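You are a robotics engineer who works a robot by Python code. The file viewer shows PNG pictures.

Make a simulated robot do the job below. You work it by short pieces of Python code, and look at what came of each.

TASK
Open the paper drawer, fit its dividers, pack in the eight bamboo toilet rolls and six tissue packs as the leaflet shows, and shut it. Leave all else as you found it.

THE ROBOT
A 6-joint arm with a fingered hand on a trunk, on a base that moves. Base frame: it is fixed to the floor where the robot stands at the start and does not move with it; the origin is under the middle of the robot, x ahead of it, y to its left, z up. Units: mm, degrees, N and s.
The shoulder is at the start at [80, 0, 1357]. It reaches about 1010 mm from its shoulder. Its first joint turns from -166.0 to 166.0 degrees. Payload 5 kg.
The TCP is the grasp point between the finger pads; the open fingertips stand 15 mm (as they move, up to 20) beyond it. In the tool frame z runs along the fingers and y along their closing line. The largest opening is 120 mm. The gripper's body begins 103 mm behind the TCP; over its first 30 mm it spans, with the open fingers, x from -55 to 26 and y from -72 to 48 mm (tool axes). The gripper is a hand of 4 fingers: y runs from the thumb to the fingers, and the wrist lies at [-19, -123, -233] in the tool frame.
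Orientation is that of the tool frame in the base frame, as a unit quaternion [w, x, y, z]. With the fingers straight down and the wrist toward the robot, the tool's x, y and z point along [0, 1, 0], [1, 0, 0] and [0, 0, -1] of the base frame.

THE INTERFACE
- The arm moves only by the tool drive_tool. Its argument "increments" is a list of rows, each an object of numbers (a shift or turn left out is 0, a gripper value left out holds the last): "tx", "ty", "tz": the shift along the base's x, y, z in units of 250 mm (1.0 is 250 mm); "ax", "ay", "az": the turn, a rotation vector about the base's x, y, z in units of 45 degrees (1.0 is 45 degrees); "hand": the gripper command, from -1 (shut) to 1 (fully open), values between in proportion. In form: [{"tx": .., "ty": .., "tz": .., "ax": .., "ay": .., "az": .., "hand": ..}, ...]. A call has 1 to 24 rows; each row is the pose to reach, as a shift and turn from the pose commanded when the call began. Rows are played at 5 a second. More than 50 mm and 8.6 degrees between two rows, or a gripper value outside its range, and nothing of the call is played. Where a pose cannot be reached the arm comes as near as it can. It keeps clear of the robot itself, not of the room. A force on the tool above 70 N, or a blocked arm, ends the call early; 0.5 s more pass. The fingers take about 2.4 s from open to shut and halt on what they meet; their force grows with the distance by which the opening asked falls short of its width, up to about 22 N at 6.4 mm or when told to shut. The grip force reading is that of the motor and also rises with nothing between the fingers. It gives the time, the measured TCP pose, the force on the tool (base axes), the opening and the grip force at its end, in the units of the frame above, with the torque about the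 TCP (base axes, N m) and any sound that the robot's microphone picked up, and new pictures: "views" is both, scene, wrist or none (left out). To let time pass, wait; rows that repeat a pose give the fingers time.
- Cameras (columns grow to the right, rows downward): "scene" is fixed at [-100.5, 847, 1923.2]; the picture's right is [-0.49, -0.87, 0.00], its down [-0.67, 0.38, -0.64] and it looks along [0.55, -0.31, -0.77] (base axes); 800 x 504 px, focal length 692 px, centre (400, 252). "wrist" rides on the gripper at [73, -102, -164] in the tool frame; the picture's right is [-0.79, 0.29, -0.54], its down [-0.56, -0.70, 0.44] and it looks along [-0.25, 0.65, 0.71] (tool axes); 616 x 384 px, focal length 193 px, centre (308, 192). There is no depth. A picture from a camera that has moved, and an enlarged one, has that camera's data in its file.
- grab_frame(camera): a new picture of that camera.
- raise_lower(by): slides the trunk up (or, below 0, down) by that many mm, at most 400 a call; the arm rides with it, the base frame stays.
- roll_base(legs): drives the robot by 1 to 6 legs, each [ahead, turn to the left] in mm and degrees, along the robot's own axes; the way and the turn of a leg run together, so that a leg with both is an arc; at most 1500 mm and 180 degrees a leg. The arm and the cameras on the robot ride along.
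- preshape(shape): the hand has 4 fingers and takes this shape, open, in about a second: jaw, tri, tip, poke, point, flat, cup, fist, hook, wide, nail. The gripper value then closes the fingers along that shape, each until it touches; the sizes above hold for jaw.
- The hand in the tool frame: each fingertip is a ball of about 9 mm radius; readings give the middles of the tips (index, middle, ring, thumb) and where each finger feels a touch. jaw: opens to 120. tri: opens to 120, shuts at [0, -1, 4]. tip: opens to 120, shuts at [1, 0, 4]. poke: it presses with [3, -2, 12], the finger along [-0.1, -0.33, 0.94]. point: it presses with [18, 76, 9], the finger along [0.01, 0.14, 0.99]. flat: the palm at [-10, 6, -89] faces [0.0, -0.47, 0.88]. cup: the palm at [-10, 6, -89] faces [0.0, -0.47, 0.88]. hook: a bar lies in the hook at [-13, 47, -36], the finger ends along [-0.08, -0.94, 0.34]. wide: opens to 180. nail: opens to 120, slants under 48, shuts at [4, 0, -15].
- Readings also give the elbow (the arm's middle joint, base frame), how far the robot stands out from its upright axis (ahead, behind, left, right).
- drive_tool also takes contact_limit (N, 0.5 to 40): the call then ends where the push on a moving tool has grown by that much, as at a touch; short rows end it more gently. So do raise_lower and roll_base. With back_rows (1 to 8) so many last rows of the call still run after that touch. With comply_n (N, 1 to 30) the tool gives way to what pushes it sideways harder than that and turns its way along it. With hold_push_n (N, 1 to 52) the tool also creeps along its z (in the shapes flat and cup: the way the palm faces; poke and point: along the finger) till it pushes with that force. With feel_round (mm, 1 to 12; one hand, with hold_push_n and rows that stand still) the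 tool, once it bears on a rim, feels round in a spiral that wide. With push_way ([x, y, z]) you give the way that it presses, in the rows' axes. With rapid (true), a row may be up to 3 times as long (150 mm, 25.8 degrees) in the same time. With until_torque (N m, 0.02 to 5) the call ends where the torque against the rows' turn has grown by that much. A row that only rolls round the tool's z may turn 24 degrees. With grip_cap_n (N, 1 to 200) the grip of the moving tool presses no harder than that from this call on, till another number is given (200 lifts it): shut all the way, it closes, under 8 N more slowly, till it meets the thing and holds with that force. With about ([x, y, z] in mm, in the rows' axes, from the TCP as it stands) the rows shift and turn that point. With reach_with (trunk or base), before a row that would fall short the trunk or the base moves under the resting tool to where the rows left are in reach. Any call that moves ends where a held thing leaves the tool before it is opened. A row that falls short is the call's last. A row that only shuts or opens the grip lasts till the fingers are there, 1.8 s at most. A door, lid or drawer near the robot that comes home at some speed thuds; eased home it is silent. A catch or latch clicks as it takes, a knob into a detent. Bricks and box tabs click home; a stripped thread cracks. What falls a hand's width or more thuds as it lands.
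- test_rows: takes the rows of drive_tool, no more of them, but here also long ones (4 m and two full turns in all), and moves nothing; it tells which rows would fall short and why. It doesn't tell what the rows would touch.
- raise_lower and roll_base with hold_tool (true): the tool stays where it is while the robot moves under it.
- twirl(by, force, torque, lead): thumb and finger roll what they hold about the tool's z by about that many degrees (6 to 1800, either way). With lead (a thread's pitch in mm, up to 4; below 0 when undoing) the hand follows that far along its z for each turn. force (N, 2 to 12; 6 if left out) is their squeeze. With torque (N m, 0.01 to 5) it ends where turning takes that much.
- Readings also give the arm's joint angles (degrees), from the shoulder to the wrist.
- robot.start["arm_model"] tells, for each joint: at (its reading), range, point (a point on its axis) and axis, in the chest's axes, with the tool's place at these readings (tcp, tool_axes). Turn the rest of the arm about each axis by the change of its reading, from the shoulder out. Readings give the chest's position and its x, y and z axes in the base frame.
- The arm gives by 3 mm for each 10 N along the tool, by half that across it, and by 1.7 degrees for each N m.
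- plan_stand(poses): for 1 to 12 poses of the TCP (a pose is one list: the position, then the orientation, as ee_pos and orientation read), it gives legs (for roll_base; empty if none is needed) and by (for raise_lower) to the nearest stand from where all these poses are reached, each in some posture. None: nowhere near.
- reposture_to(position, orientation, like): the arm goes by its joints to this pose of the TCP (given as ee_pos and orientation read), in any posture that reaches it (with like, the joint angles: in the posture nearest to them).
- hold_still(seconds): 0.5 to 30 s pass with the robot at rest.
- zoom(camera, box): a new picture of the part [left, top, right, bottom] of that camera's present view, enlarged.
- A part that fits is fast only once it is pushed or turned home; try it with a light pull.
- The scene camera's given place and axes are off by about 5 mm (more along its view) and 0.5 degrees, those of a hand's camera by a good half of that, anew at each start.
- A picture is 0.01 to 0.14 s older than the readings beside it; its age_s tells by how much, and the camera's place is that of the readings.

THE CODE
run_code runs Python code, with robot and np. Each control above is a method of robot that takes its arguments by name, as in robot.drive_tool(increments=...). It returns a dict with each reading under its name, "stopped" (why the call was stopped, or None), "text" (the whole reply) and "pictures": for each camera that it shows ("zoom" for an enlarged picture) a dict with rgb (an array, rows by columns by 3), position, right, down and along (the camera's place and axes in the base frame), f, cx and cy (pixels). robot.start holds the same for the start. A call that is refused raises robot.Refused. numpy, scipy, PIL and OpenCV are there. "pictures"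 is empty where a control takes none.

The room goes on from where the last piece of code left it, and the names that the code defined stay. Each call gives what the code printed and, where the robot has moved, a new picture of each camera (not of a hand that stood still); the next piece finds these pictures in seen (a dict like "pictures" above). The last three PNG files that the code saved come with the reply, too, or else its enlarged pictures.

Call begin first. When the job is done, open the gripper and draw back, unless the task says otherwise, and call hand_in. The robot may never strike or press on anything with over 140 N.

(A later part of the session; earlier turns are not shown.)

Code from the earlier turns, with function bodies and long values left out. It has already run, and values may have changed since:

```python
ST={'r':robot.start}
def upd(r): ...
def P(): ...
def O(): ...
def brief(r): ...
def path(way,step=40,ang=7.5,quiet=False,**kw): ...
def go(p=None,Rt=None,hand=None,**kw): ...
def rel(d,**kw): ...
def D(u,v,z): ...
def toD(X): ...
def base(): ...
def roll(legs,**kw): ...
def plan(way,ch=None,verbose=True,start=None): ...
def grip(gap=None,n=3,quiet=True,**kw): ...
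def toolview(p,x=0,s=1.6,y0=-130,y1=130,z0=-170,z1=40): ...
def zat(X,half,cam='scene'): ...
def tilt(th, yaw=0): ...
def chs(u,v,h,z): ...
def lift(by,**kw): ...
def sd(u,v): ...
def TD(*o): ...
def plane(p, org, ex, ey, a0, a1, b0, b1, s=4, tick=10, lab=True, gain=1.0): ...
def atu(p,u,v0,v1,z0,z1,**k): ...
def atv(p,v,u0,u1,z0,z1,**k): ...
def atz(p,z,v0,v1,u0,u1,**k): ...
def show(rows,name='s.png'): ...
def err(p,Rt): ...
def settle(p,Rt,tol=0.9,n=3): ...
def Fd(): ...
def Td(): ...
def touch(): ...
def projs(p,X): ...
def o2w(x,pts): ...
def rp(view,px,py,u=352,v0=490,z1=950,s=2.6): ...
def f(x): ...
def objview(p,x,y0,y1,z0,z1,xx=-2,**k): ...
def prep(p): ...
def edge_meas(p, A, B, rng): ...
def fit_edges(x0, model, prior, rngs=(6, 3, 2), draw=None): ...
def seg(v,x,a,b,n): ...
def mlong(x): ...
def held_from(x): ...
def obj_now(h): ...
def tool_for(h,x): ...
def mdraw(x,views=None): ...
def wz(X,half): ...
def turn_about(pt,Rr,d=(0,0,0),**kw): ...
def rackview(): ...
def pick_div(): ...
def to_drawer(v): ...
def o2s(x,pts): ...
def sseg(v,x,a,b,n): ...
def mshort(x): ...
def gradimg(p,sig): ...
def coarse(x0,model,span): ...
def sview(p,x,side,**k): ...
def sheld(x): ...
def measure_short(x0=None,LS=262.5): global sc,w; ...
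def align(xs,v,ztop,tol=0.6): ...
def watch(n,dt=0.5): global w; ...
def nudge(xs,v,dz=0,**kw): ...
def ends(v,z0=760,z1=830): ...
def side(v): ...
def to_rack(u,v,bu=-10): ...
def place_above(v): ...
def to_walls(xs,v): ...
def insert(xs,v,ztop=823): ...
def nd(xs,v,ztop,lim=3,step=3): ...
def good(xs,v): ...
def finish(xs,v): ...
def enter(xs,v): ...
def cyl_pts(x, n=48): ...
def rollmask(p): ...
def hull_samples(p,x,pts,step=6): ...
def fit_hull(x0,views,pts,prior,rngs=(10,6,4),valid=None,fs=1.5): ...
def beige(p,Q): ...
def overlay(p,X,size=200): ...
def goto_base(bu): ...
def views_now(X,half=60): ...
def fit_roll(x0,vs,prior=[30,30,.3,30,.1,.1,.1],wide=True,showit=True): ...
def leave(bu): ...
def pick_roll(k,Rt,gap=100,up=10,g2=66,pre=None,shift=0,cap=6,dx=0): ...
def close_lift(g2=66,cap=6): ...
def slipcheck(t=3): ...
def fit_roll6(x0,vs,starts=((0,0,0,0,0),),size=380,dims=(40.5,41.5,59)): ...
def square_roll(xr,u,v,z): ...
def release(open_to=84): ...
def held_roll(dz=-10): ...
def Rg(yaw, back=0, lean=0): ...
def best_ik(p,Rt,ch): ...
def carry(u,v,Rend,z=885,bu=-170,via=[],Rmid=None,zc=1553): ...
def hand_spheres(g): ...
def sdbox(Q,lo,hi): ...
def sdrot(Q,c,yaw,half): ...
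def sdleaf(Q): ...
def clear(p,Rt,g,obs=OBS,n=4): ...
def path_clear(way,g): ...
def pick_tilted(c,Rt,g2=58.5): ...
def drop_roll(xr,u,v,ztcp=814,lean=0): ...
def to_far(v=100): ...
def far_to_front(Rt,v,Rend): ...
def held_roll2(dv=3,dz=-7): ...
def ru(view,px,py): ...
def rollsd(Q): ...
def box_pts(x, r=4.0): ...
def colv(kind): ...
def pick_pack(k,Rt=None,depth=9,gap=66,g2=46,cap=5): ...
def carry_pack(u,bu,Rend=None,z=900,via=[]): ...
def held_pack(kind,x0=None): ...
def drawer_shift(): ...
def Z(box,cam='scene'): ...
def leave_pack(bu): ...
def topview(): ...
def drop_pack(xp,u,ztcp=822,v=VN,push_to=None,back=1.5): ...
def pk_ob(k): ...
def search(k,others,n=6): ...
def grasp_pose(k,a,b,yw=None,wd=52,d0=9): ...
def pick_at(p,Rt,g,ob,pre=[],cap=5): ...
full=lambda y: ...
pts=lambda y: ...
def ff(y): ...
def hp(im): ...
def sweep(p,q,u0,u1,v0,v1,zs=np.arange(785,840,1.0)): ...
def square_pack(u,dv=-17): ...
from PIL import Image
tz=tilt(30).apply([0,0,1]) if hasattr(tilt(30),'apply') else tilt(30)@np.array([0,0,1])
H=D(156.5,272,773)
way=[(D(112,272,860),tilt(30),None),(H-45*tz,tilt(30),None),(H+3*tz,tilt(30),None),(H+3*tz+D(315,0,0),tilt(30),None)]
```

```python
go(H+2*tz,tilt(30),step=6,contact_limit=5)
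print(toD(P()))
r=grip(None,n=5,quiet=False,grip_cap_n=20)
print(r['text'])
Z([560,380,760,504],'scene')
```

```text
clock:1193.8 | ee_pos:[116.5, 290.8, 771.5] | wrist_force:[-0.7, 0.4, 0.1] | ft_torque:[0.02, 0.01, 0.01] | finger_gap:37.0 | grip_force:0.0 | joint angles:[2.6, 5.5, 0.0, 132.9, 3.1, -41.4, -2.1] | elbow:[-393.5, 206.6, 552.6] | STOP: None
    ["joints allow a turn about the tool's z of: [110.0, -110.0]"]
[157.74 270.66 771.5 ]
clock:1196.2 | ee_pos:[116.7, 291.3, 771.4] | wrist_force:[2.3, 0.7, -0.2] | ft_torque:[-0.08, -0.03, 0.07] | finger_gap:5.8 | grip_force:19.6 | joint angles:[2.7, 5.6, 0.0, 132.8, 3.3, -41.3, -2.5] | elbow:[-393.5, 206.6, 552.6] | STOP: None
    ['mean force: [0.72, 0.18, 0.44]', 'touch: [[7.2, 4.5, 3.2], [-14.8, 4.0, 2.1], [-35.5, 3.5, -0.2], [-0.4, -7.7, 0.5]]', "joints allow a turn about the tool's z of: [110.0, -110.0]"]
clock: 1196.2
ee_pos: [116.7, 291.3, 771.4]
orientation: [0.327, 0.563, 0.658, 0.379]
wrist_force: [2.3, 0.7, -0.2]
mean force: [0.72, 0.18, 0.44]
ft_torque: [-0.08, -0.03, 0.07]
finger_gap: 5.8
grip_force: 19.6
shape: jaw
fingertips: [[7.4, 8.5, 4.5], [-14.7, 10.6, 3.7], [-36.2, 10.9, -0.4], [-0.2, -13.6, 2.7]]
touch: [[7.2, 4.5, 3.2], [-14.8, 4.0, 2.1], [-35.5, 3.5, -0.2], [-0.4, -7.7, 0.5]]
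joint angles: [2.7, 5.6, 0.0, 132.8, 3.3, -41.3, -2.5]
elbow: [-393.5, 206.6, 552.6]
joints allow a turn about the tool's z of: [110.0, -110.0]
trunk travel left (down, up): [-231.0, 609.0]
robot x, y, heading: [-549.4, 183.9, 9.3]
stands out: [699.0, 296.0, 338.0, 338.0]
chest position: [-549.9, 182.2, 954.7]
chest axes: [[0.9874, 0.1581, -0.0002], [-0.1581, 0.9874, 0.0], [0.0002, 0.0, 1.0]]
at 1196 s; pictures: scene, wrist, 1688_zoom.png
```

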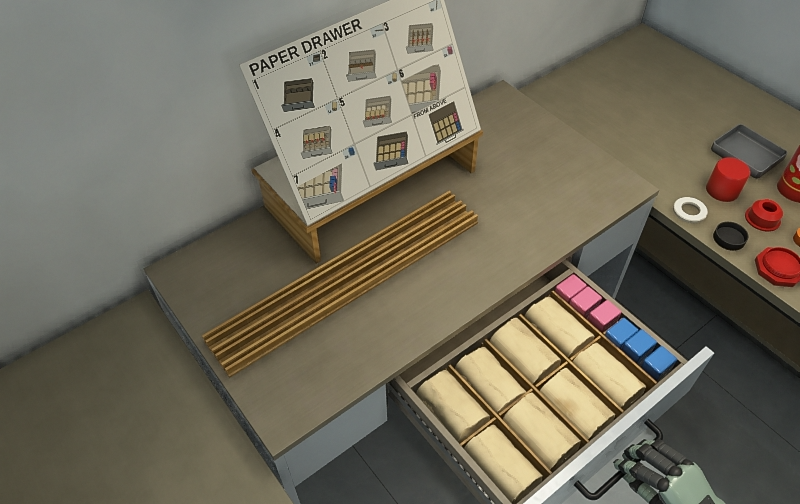

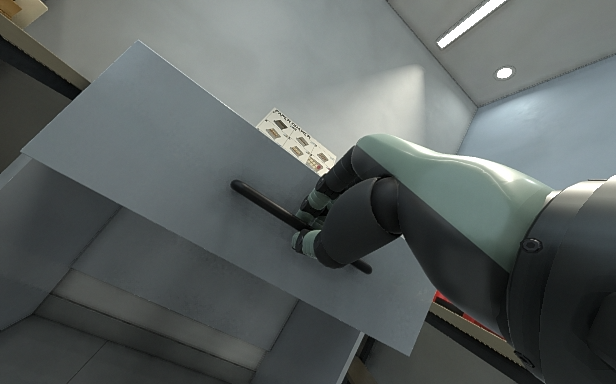

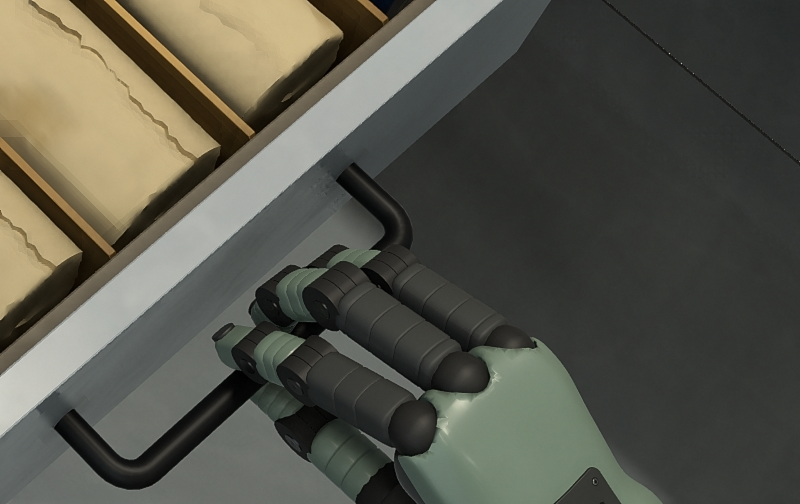

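```python
r=rel(D(110,0,0),step=5,comply_n=8,contact_limit=10)
print(toD(P()))
Z([390,230,720,484],'scene')
```

```text
clock:1197.6 | ee_pos:[134.8, 294.0, 763.3] | wrist_force:[2.3, 0.3, -1.0] | ft_torque:[-0.01, -0.08, 0.07] | finger_gap:1.3 | grip_force:19.9 | joint angles:[2.5, 7.1, 0.0, 129.4, 3.0, -39.7, -2.1] | elbow:[-382.6, 203.8, 553.9] | STOP: stopped in row 5: the force on the tool changed by as much as was asked; the commanded pose now lies on the row's line, as far along as the tool got
    ['touch: [[9.2, 4.3, -13.0], -, -, [1.7, -5.4, -5.4]]', "joints allow a turn about the tool's z of: [120.0, -120.0]", "stopped in row 5: the force on the tool changed by as much as was asked; the commanded pose now lies on the row's line, as far along as the tool got"]
[176.31 271.15 763.3 ]
at 1198 s; pictures: scene, wrist, 1691_zoom.png
```

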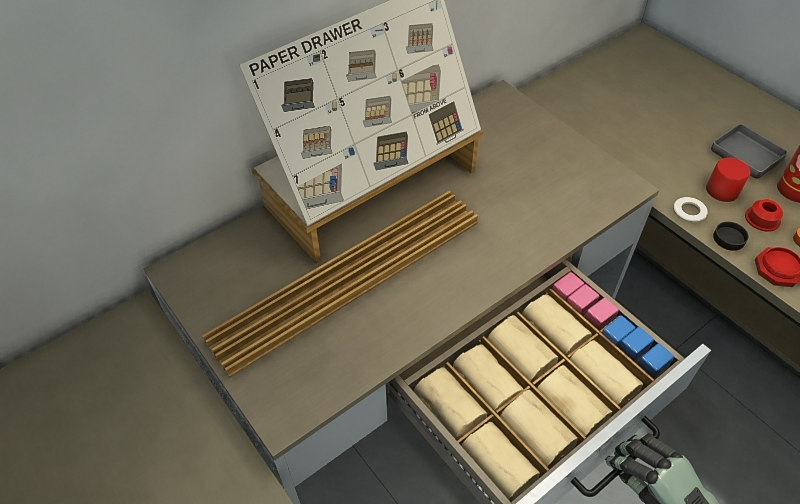

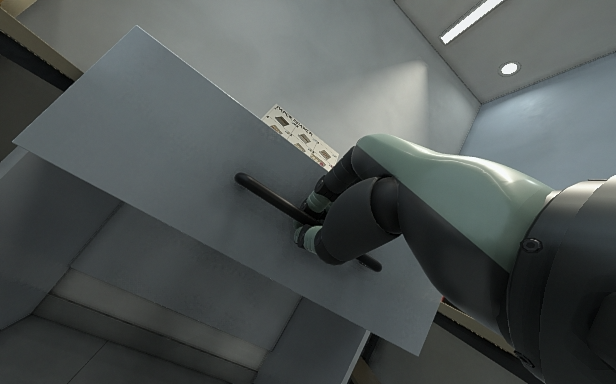

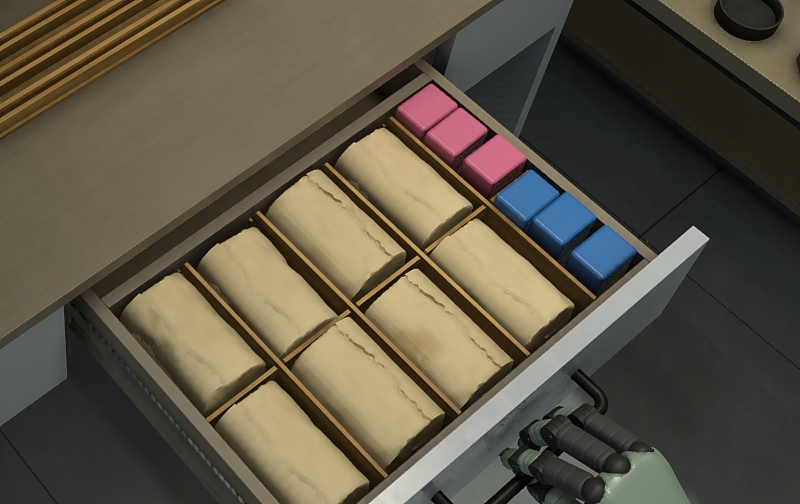

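```python
print(ST['r']['text'])
for i in range(4):
    r=rel(D(8,0,0),step=4,contact_limit=14,quiet=True)
    print(toD(P()).round(1), Fd(), r['finger_gap'], r.get('touch'), r['stopped'])
    if r['stopped']: break
Z([390,230,720,484],'scene')
```

```text
clock: 1197.6
ee_pos: [134.8, 294.0, 763.3]
orientation: [0.325, 0.565, 0.657, 0.378]
wrist_force: [2.3, 0.3, -1.0]
ft_torque: [-0.01, -0.08, 0.07]
finger_gap: 1.3
grip_force: 19.9
shape: jaw
fingertips: [[8.0, 4.3, 4.1], [-14.1, 3.9, 2.6], [-34.8, 6.6, -1.2], [0.2, -9.0, 2.1]]
touch: [[9.2, 4.3, -13.0], -, -, [1.7, -5.4, -5.4]]
joint angles: [2.5, 7.1, 0.0, 129.4, 3.0, -39.7, -2.1]
elbow: [-382.6, 203.8, 553.9]
joints allow a turn about the tool's z of: [120.0, -120.0]
trunk travel left (down, up): [-234.0, 606.0]
robot x, y, heading: [-549.3, 183.9, 9.3]
stands out: [713.0, 296.0, 338.0, 338.0]
chest position: [-549.8, 183.7, 954.6]
chest axes: [[0.9874, 0.1581, -0.001], [-0.1581, 0.9874, 0.0], [0.0009, 0.0002, 1.0]]
stopped in row 5: the force on the tool changed by as much as was asked; the commanded pose now lies on the row's line, as far along as the tool got
[180.9 271.6 764.5] [-4.88 -0.19 -3.  ] 0.0 [[8.2, 2.0, -16.5], None, None, [1.3, -6.9, -7.7]] None
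[187.9 271.5 763.9] [-4.36  1.25 -2.2 ] 0.0 [[11.5, 1.4, -17.7], None, None, [1.7, -6.5, -9.0]] None
[197.4 270.9 764.9] [-4.57  0.57 -2.  ] 0.0 [[10.2, 0.8, -17.7], None, None, [0.8, -10.3, -20.5]] None
[204.7 271.5 763.1] [-4.58  0.47 -2.2 ] 0.0 [[10.0, 1.4, -18.3], None, None, [0.1, -9.9, -20.3]] None
at 1201 s; pictures: scene, wrist, 1697_zoom.png
```

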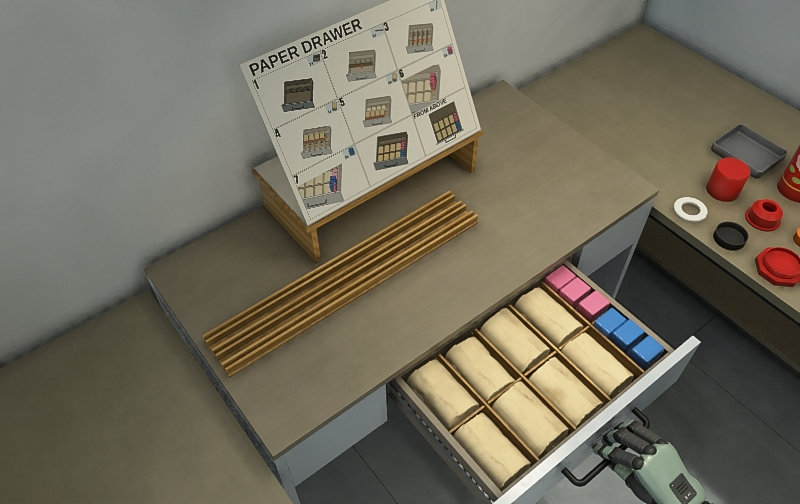

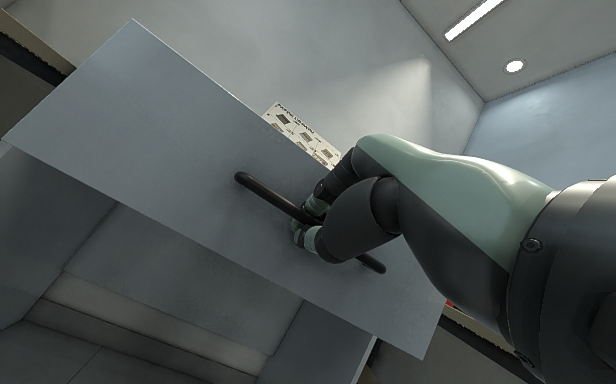

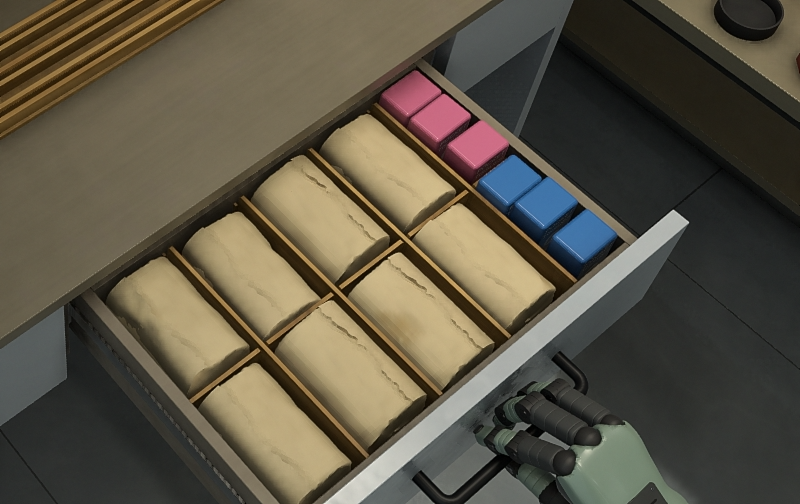

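```python
R0=O()
for u in (240,280,320,350):
    r=go(D(u,271.5,764.5),R0,step=4,contact_limit=12,quiet=True)
    print(toD(P()).round(1), Fd(), r['finger_gap'], r.get('touch'), r['stopped'], r.get('sound'))
    if r['stopped']: break
Z([390,230,720,484],'scene')
```

```text
[241.9 270.8 764.9] [-4.87  1.23 -4.  ] 0.0 [[9.9, 0.7, -17.9], None, None, [1.7, -11.1, -20.1]] None None
[277.7 270.5 763.9] [-5.44  0.8  -3.7 ] 0.0 [[9.7, 0.4, -17.8], None, None, [0.8, -11.1, -19.7]] None None
[321.4 271.2 763.7] [-5.16 -2.78 -3.1 ] 0.0 [[9.1, 1.2, -17.7], None, None, [0.9, -10.7, -20.4]] None None
[350.2 271.8 763.4] [-4.56 -3.47 -4.5 ] 0.0 [[10.2, 0.7, -18.9], None, None, [0.4, -9.8, -19.7]] None None
at 1210 s; pictures: scene, wrist, 1703_zoom.png
```

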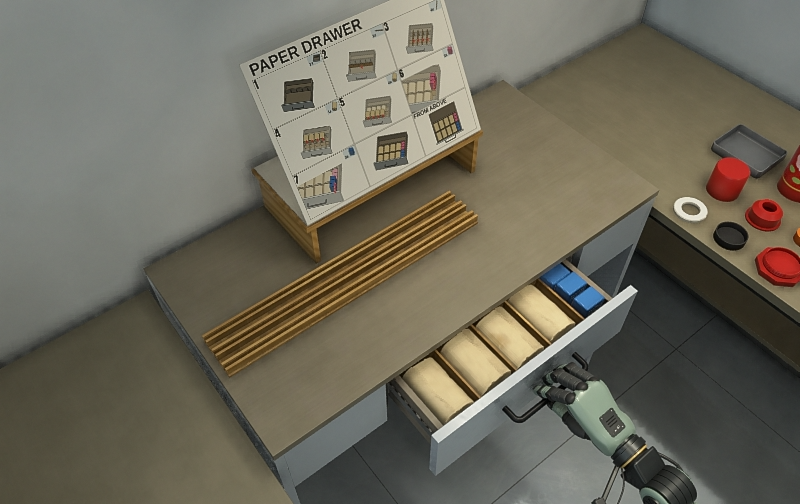

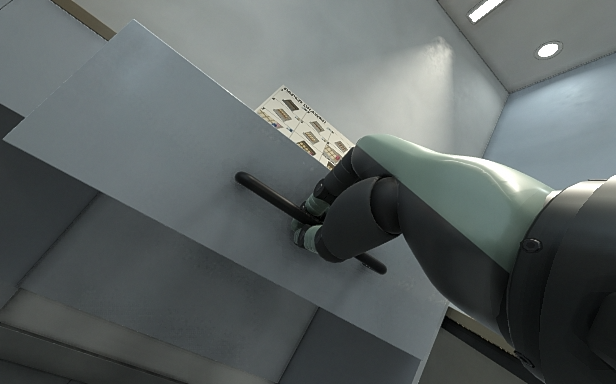

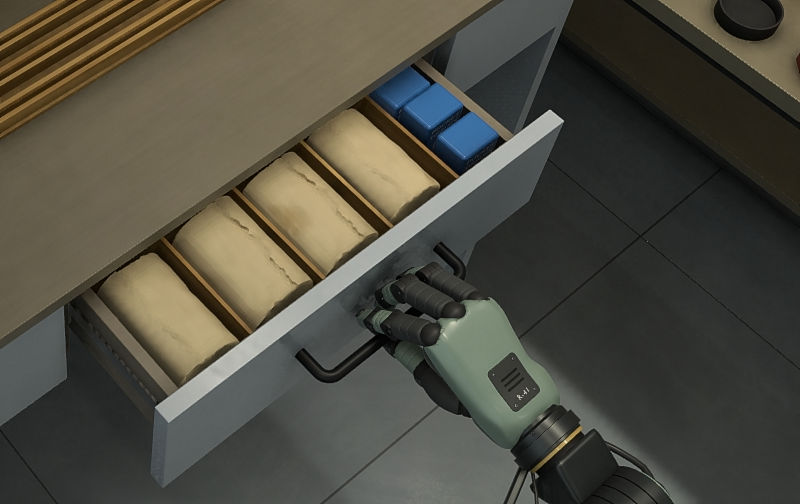

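```python
for u,v in ((390,270.3),(430,270),(462,269.7)):
    r=go(D(u,v,763.5),R0,step=4,contact_limit=12,quiet=True)
    print(toD(P()).round(1), Fd(), r['finger_gap'], r.get('touch'), r['stopped'], r['joint angles'])
    if r['stopped']: break
Z([370,230,700,484],'scene')
```

```text
[389.9 271.4 761.6] [-4.98 -0.88 -5.8 ] 0.0 [[10.0, 1.0, -18.5], None, None, [0.0, -10.3, -19.8]] None [1.6, 32.8, 0.0, 88.3, 1.6, -24.3, -1.5]
[429.2 270.4 764.9] [-3.67  1.86 -7.3 ] 0.0 [[9.3, 0.9, -18.6], None, None, [0.1, -11.1, -19.9]] None [1.8, 38.4, 0.0, 78.2, 3.9, -19.9, -3.5]
[461.3 270.2 763.7] [-4.58  3.91 -3.3 ] 0.0 [[9.4, 0.9, -18.8], None, None, [0.6, -10.4, -20.3]] None [1.8, 43.1, 0.0, 68.8, 5.1, -14.7, -5.0]
at 1218 s; pictures: scene, wrist, 1708_zoom.png
```

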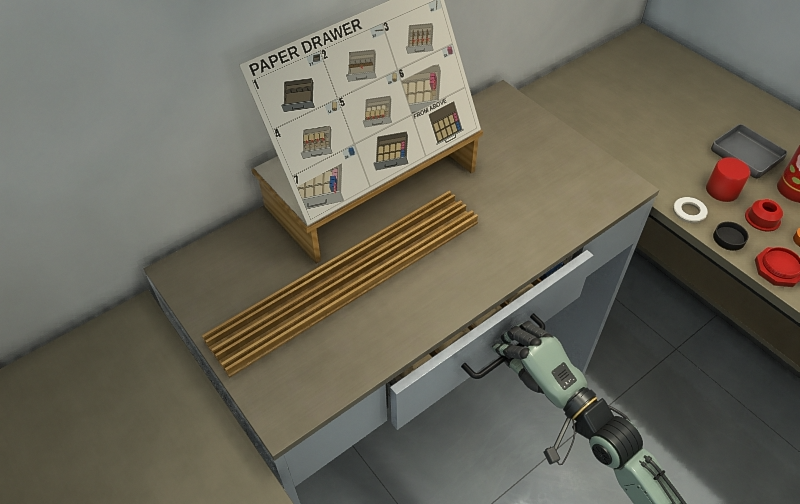

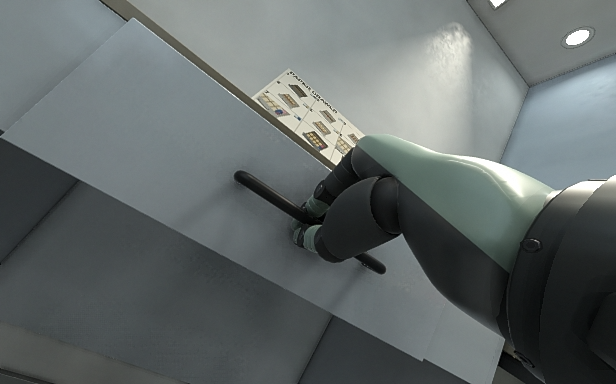

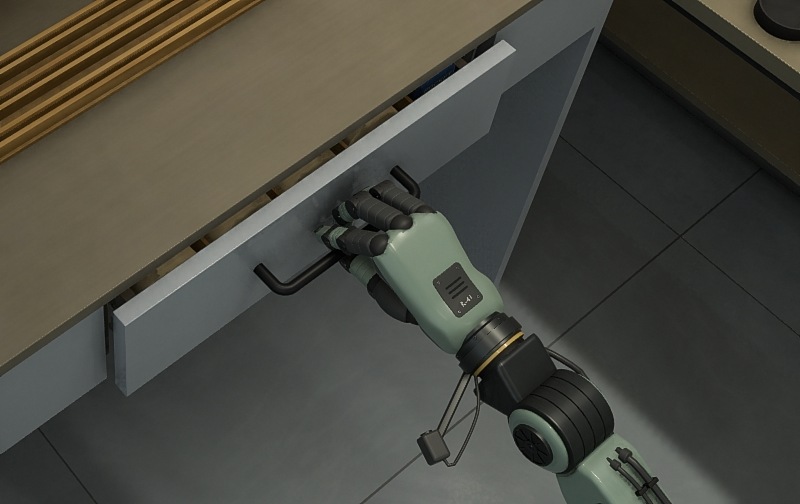

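```python
for u in (474,482,488,494):
    r=go(D(u,270.7,763.3),R0,step=2,contact_limit=7,quiet=True)
    print(toD(P()).round(1), Fd(), r['finger_gap'], r.get('touch'), r['stopped'], r['joint angles'], [l for l in r['text'].split('\n') if 'sound' in l or 'hear' in l])
    if r['stopped'] or Fd()[0]<-11: break
Z([370,230,700,484],'scene')
```

```text
[477.8 270.  764.8] [ 1.14  1.55 -7.2 ] 0.0 [[9.3, 0.4, -18.1], None, None, [1.7, -6.6, -6.4]] None [1.7, 45.6, 0.0, 64.0, 5.5, -12.3, -5.6] []
[482.5 271.2 764.3] [ 1.29  1.22 -4.7 ] 0.0 [[8.7, 0.5, -16.9], None, None, [2.3, -5.8, -6.3]] None [1.6, 46.5, 0.0, 62.3, 4.0, -11.7, -3.5] []
[486.9 271.4 764.8] [-0.83  1.23 -4.2 ] 0.0 [[9.6, 0.1, -18.1], None, None, [1.3, -10.3, -20.1]] None [1.8, 47.3, 0.0, 61.1, 6.7, -11.8, -6.2] ['heard: click']
clock:1222.6 | ee_pos:[442.3, 339.4, 763.5] | wrist_force:[-3.7, 0.7, -3.9] | ft_torque:[0.04, -0.19, -0.03] | finger_gap:0.0 | grip_force:19.8 | joint angles:[1.7, 47.5, 0.0, 60.3, 6.5, -11.0, -6.3] | elbow:[-148.2, 237.2, 707.1] | STOP: stopped in row 4: the force on the tool changed by as much as was asked; the commanded pose now lies on the row's line, as far along as the tool got
    ['touch: [[9.3, 1.4, -17.7], -, -, [1.1, -11.0, -20.4]]', "joints allow a turn about the tool's z of: [0.0, 0.0]", "stopped in row 4: the force on the tool changed by as much as was asked; the commanded pose now lies on the row's line, as far along as the tool got"]
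[487.1 271.1 763.5] [-3.56  1.23 -3.9 ] 0.0 [[9.3, 1.4, -17.7], None, None, [1.1, -11.0, -20.4]] stopped in row 4: the force on the tool changed by as much as was asked; the commanded pose now lies on the row's line, as far along as the tool got [1.7, 47.5, 0.0, 60.3, 6.5, -11.0, -6.3] []
at 1223 s; pictures: scene, wrist, 1714_zoom.png
```

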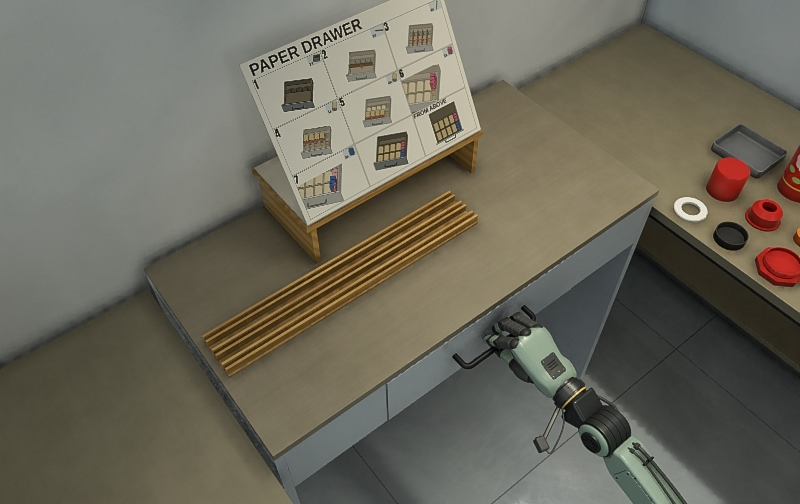

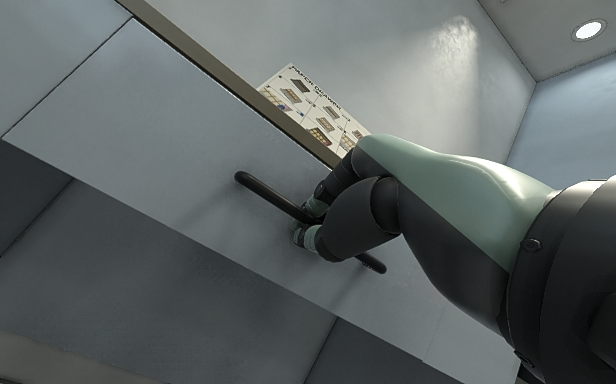

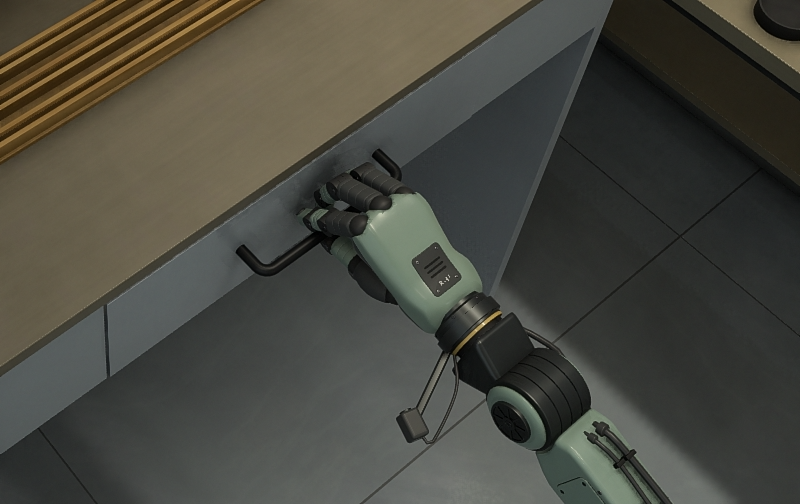

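```python
p0=P().copy()
def hv(g): return g/120*2-1
for g,b in ((6,0),(12,3),(18,8),(24,14),(30,22),(34,35),(36,55)):
    tgt=p0-b*tz-D(0,0,min(b,4)*0.5)
    d=(tgt-P())/250
    row={'tx':float(d[0]),'ty':float(d[1]),'tz':float(d[2]),'hand':hv(g)}
    r=upd(robot.drive_tool(increments=[row,row],contact_limit=8))
    print(g,b,toD(P()).round(1), Fd(), r['finger_gap'], r.get('touch'), r['stopped'],[l for l in r['text'].split('\n') if 'hear' in l])
    if r['stopped']: break
Z([370,230,700,484],'scene')
```

```text
6 0 [485.5 269.1 764.8] [-3.84 -0.65 -0.7 ] 4.4 [[3.7, 9.0, 15.5], None, None, [0.3, -10.0, -14.5]] None []
12 3 [481.2 272.5 763.2] [-7.95 -0.44 -3.1 ] 12.2 [[12.0, 16.9, 15.5], [-9.6, 22.6, 12.0], None, None] stopped in row 2: the force on the tool changed by as much as was asked; the commanded pose now lies on the row's line, as far along as the tool got []
at 1226 s; pictures: scene, wrist, 1718_zoom.png
```

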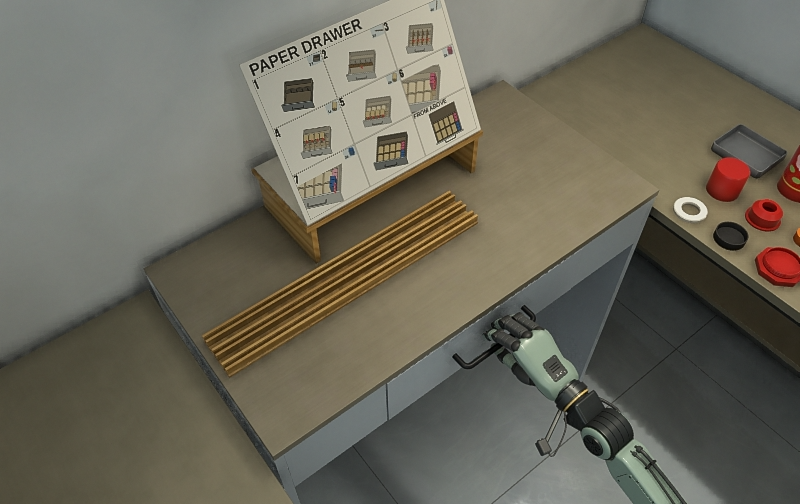

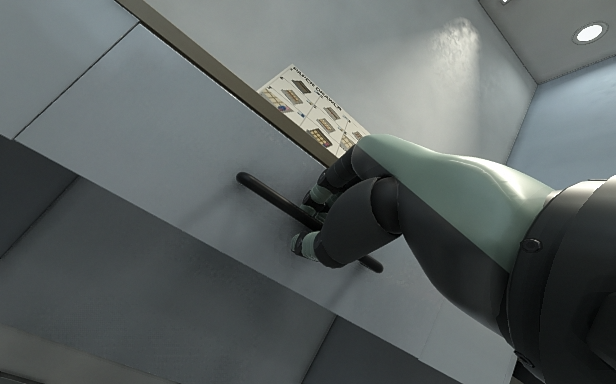

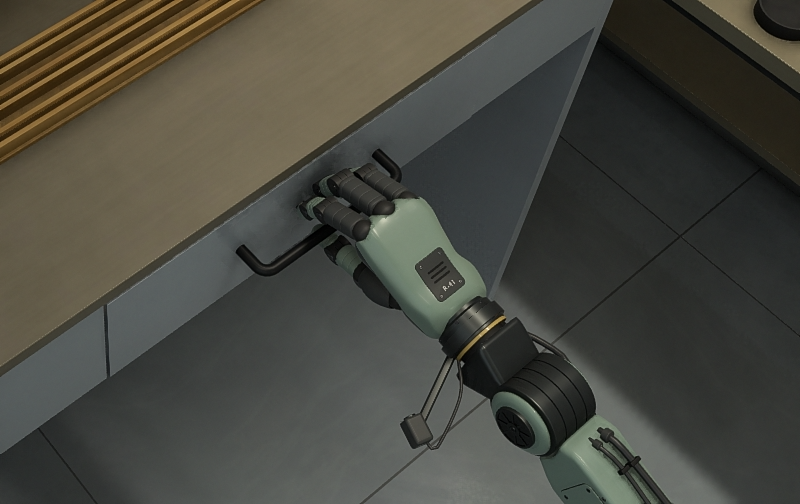

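```python
for g,b in ((12,11),(19,17),(27,25),(34,38),(34,60)):
    tgt=p0-b*tz-D(0,0,3)
    d=(tgt-P())/250
    row={'tx':float(d[0]),'ty':float(d[1]),'tz':float(d[2]),'hand':hv(g)}
    r=upd(robot.drive_tool(increments=[row,row],contact_limit=8))
    print(g,b,toD(P()).round(1), Fd(), r['finger_gap'], r.get('touch'), r['stopped'],[l for l in r['text'].split('\n') if 'hear' in l])
    if r['stopped']: break
Z([370,230,700,484],'scene')
```

```text
12 11 [478.3 271.1 766.1] [-3.1   0.26 -0.5 ] 11.0 [[7.6, 20.0, 15.7], None, None, None] None []
19 17 [474.2 270.9 769.1] [-0.04 -0.3   0.5 ] 17.0 None None []
27 25 [465.6 271.4 772.1] [-0.63  0.5  -0.1 ] 23.4 None None []
34 38 [451.9 270.7 779.5] [-0.18  0.13  0.1 ] 31.0 None None []
34 60 [435.1 269.4 792.4] [0.33 0.15 0.1 ] 31.0 None None []
at 1231 s; pictures: scene, wrist, 1725_zoom.png
```

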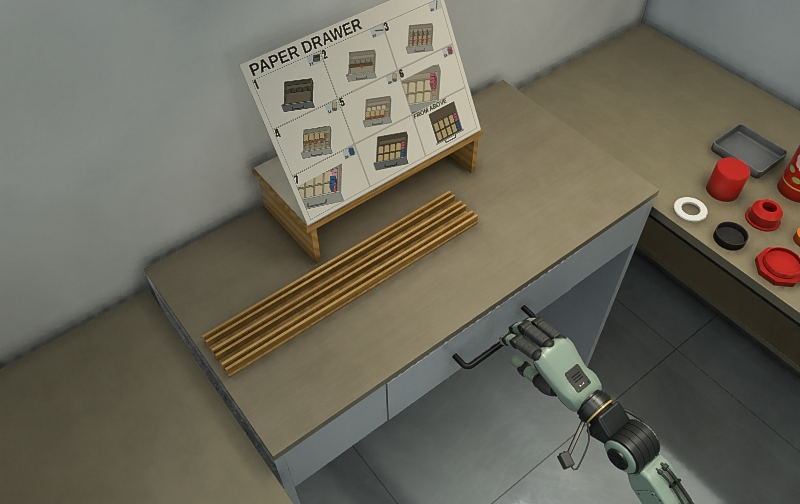

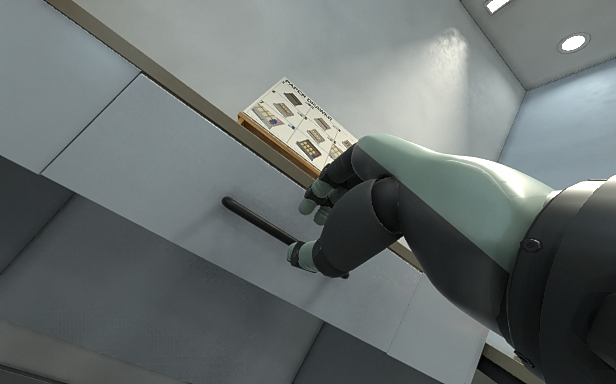

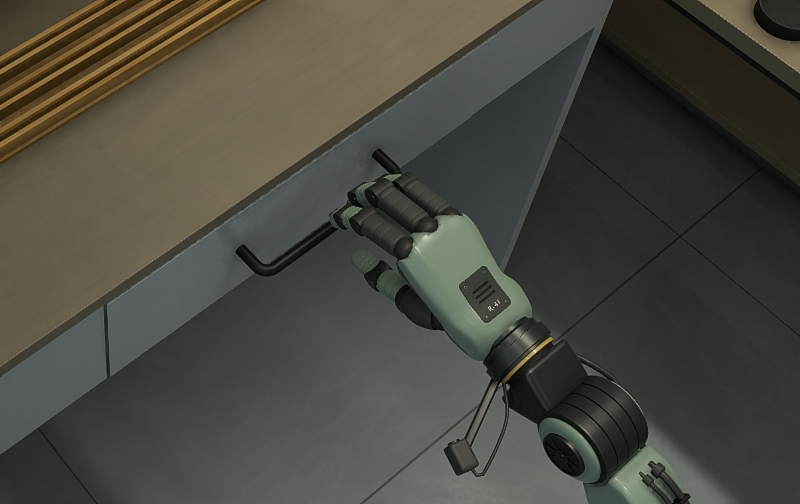

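```python
path([(D(330,271,850),tilt(30),None),(D(170,271,930),tilt(30),1.0)],step=25)
grip(120,n=4)
r=upd(robot.hold_still(seconds=3)); brief(r)
s0=robot.start['pictures']['scene']['rgb']
s1=robot.grab_frame(camera='scene')['pictures']['scene']['rgb']
Image.fromarray(s0).save('start.png')
import cv2
a=cv2.resize(s0[250:470,340:660],None,fx=2.5,fy=2.5,interpolation=cv2.INTER_CUBIC)
b=cv2.resize(s1[250:470,340:660],None,fx=2.5,fy=2.5,interpolation=cv2.INTER_CUBIC)
Image.fromarray(np.hstack([a,b])).save('cmp.png')
df=np.abs(cv2.GaussianBlur(s0,(3,3),0).astype(int)-cv2.GaussianBlur(s1,(3,3),0).astype(int)).max(2)
Image.fromarray(np.clip(df*4,0,255).astype(np.uint8)).save('diff.png')
```

```text
clock:1234.3 | ee_pos:[129.0, 295.0, 928.1] | wrist_force:[-0.2, -0.3, 0.1] | ft_torque:[-0.02, 0.0, -0.01] | finger_gap:115.3 | grip_force:0.1 | joint angles:[2.2, 28.9, 0.0, 137.9, 1.8, -69.9, -0.4] | elbow:[-242.7, 224.2, 619.9] | STOP: None
    ["joints allow a turn about the tool's z of: [100.0, -100.0]"]
clock:1238.1 | ee_pos:[129.2, 295.1, 928.0] | wrist_force:[-0.3, 0.3, -0.1] | ft_torque:[-0.02, 0.01, 0.01] | finger_gap:115.3 | grip_force:0.1 | joint angles:[2.2, 29.0, 0.0, 137.9, 1.8, -69.9, -0.5] | elbow:[-240.0, 222.6, 616.3] | STOP: None
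    ['mean force: [-0.04, -0.11, 0.05]']
at 1238 s; pictures: scene, wrist, start.png, cmp.png, diff.png
```

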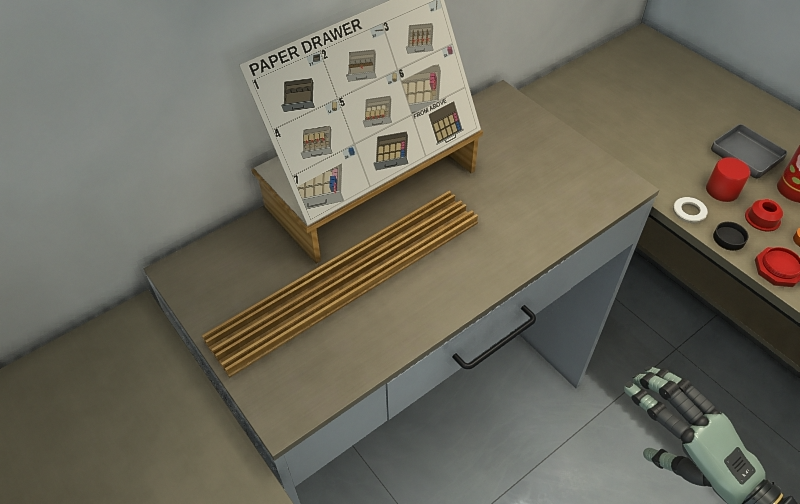

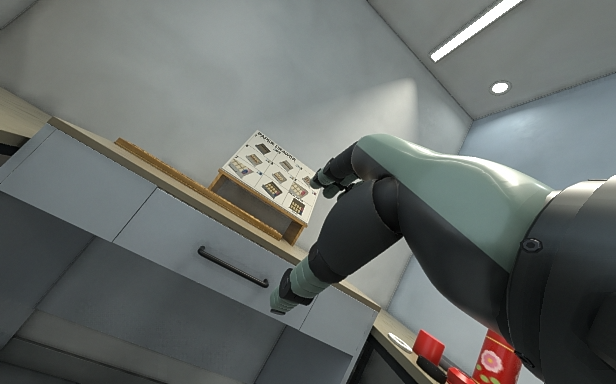

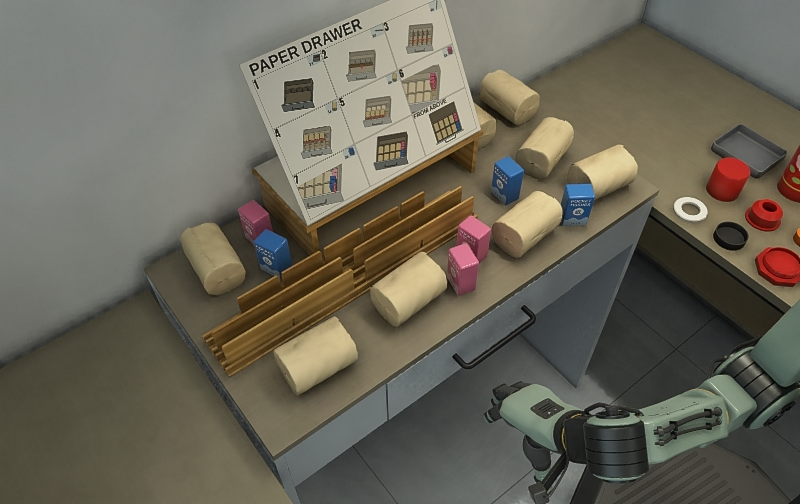

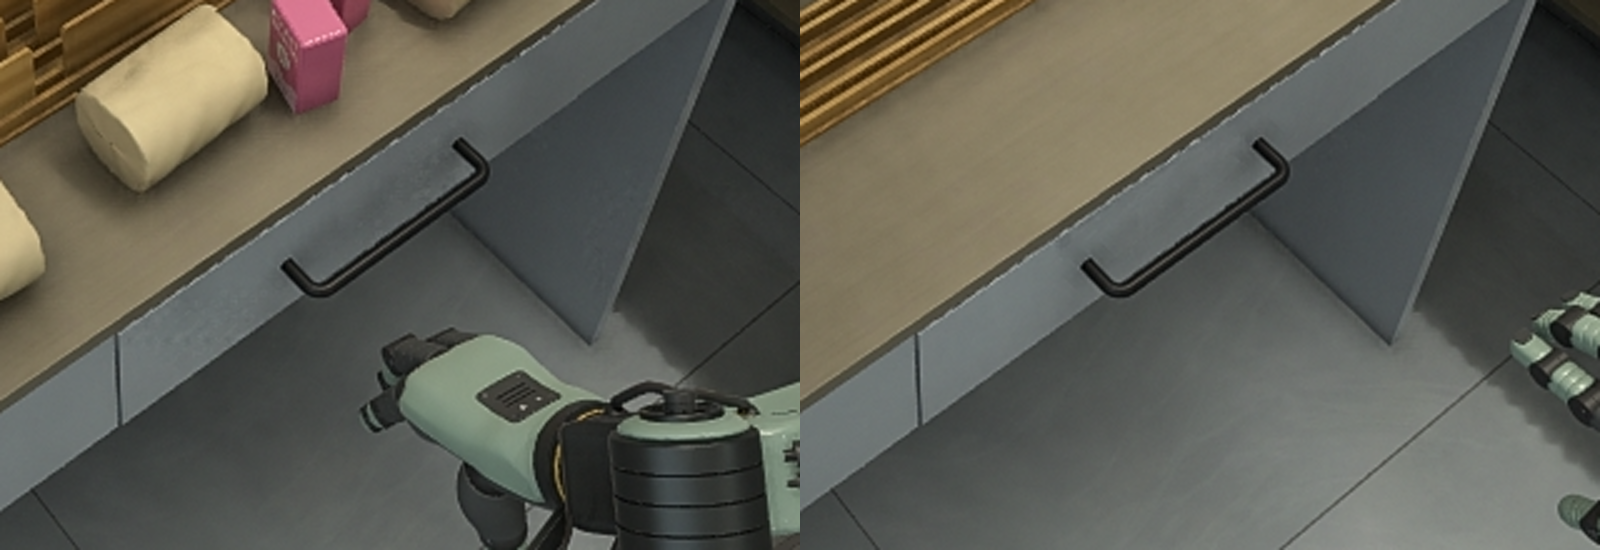

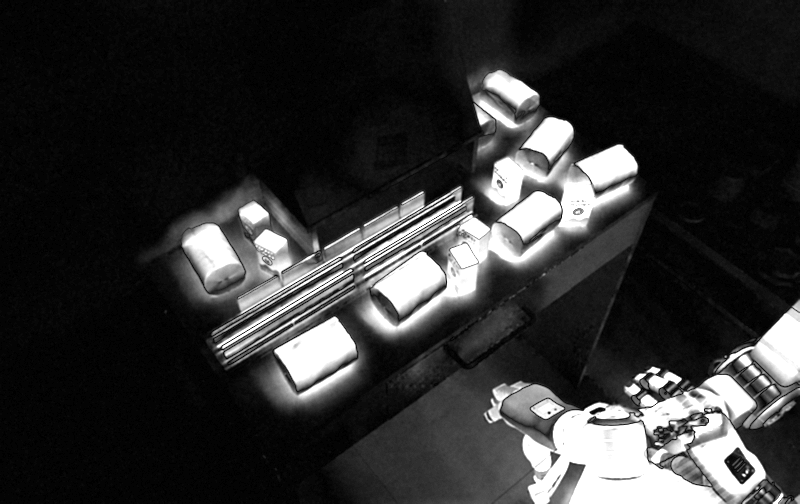

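Request:
hand_in()

```text
Handed in.
```

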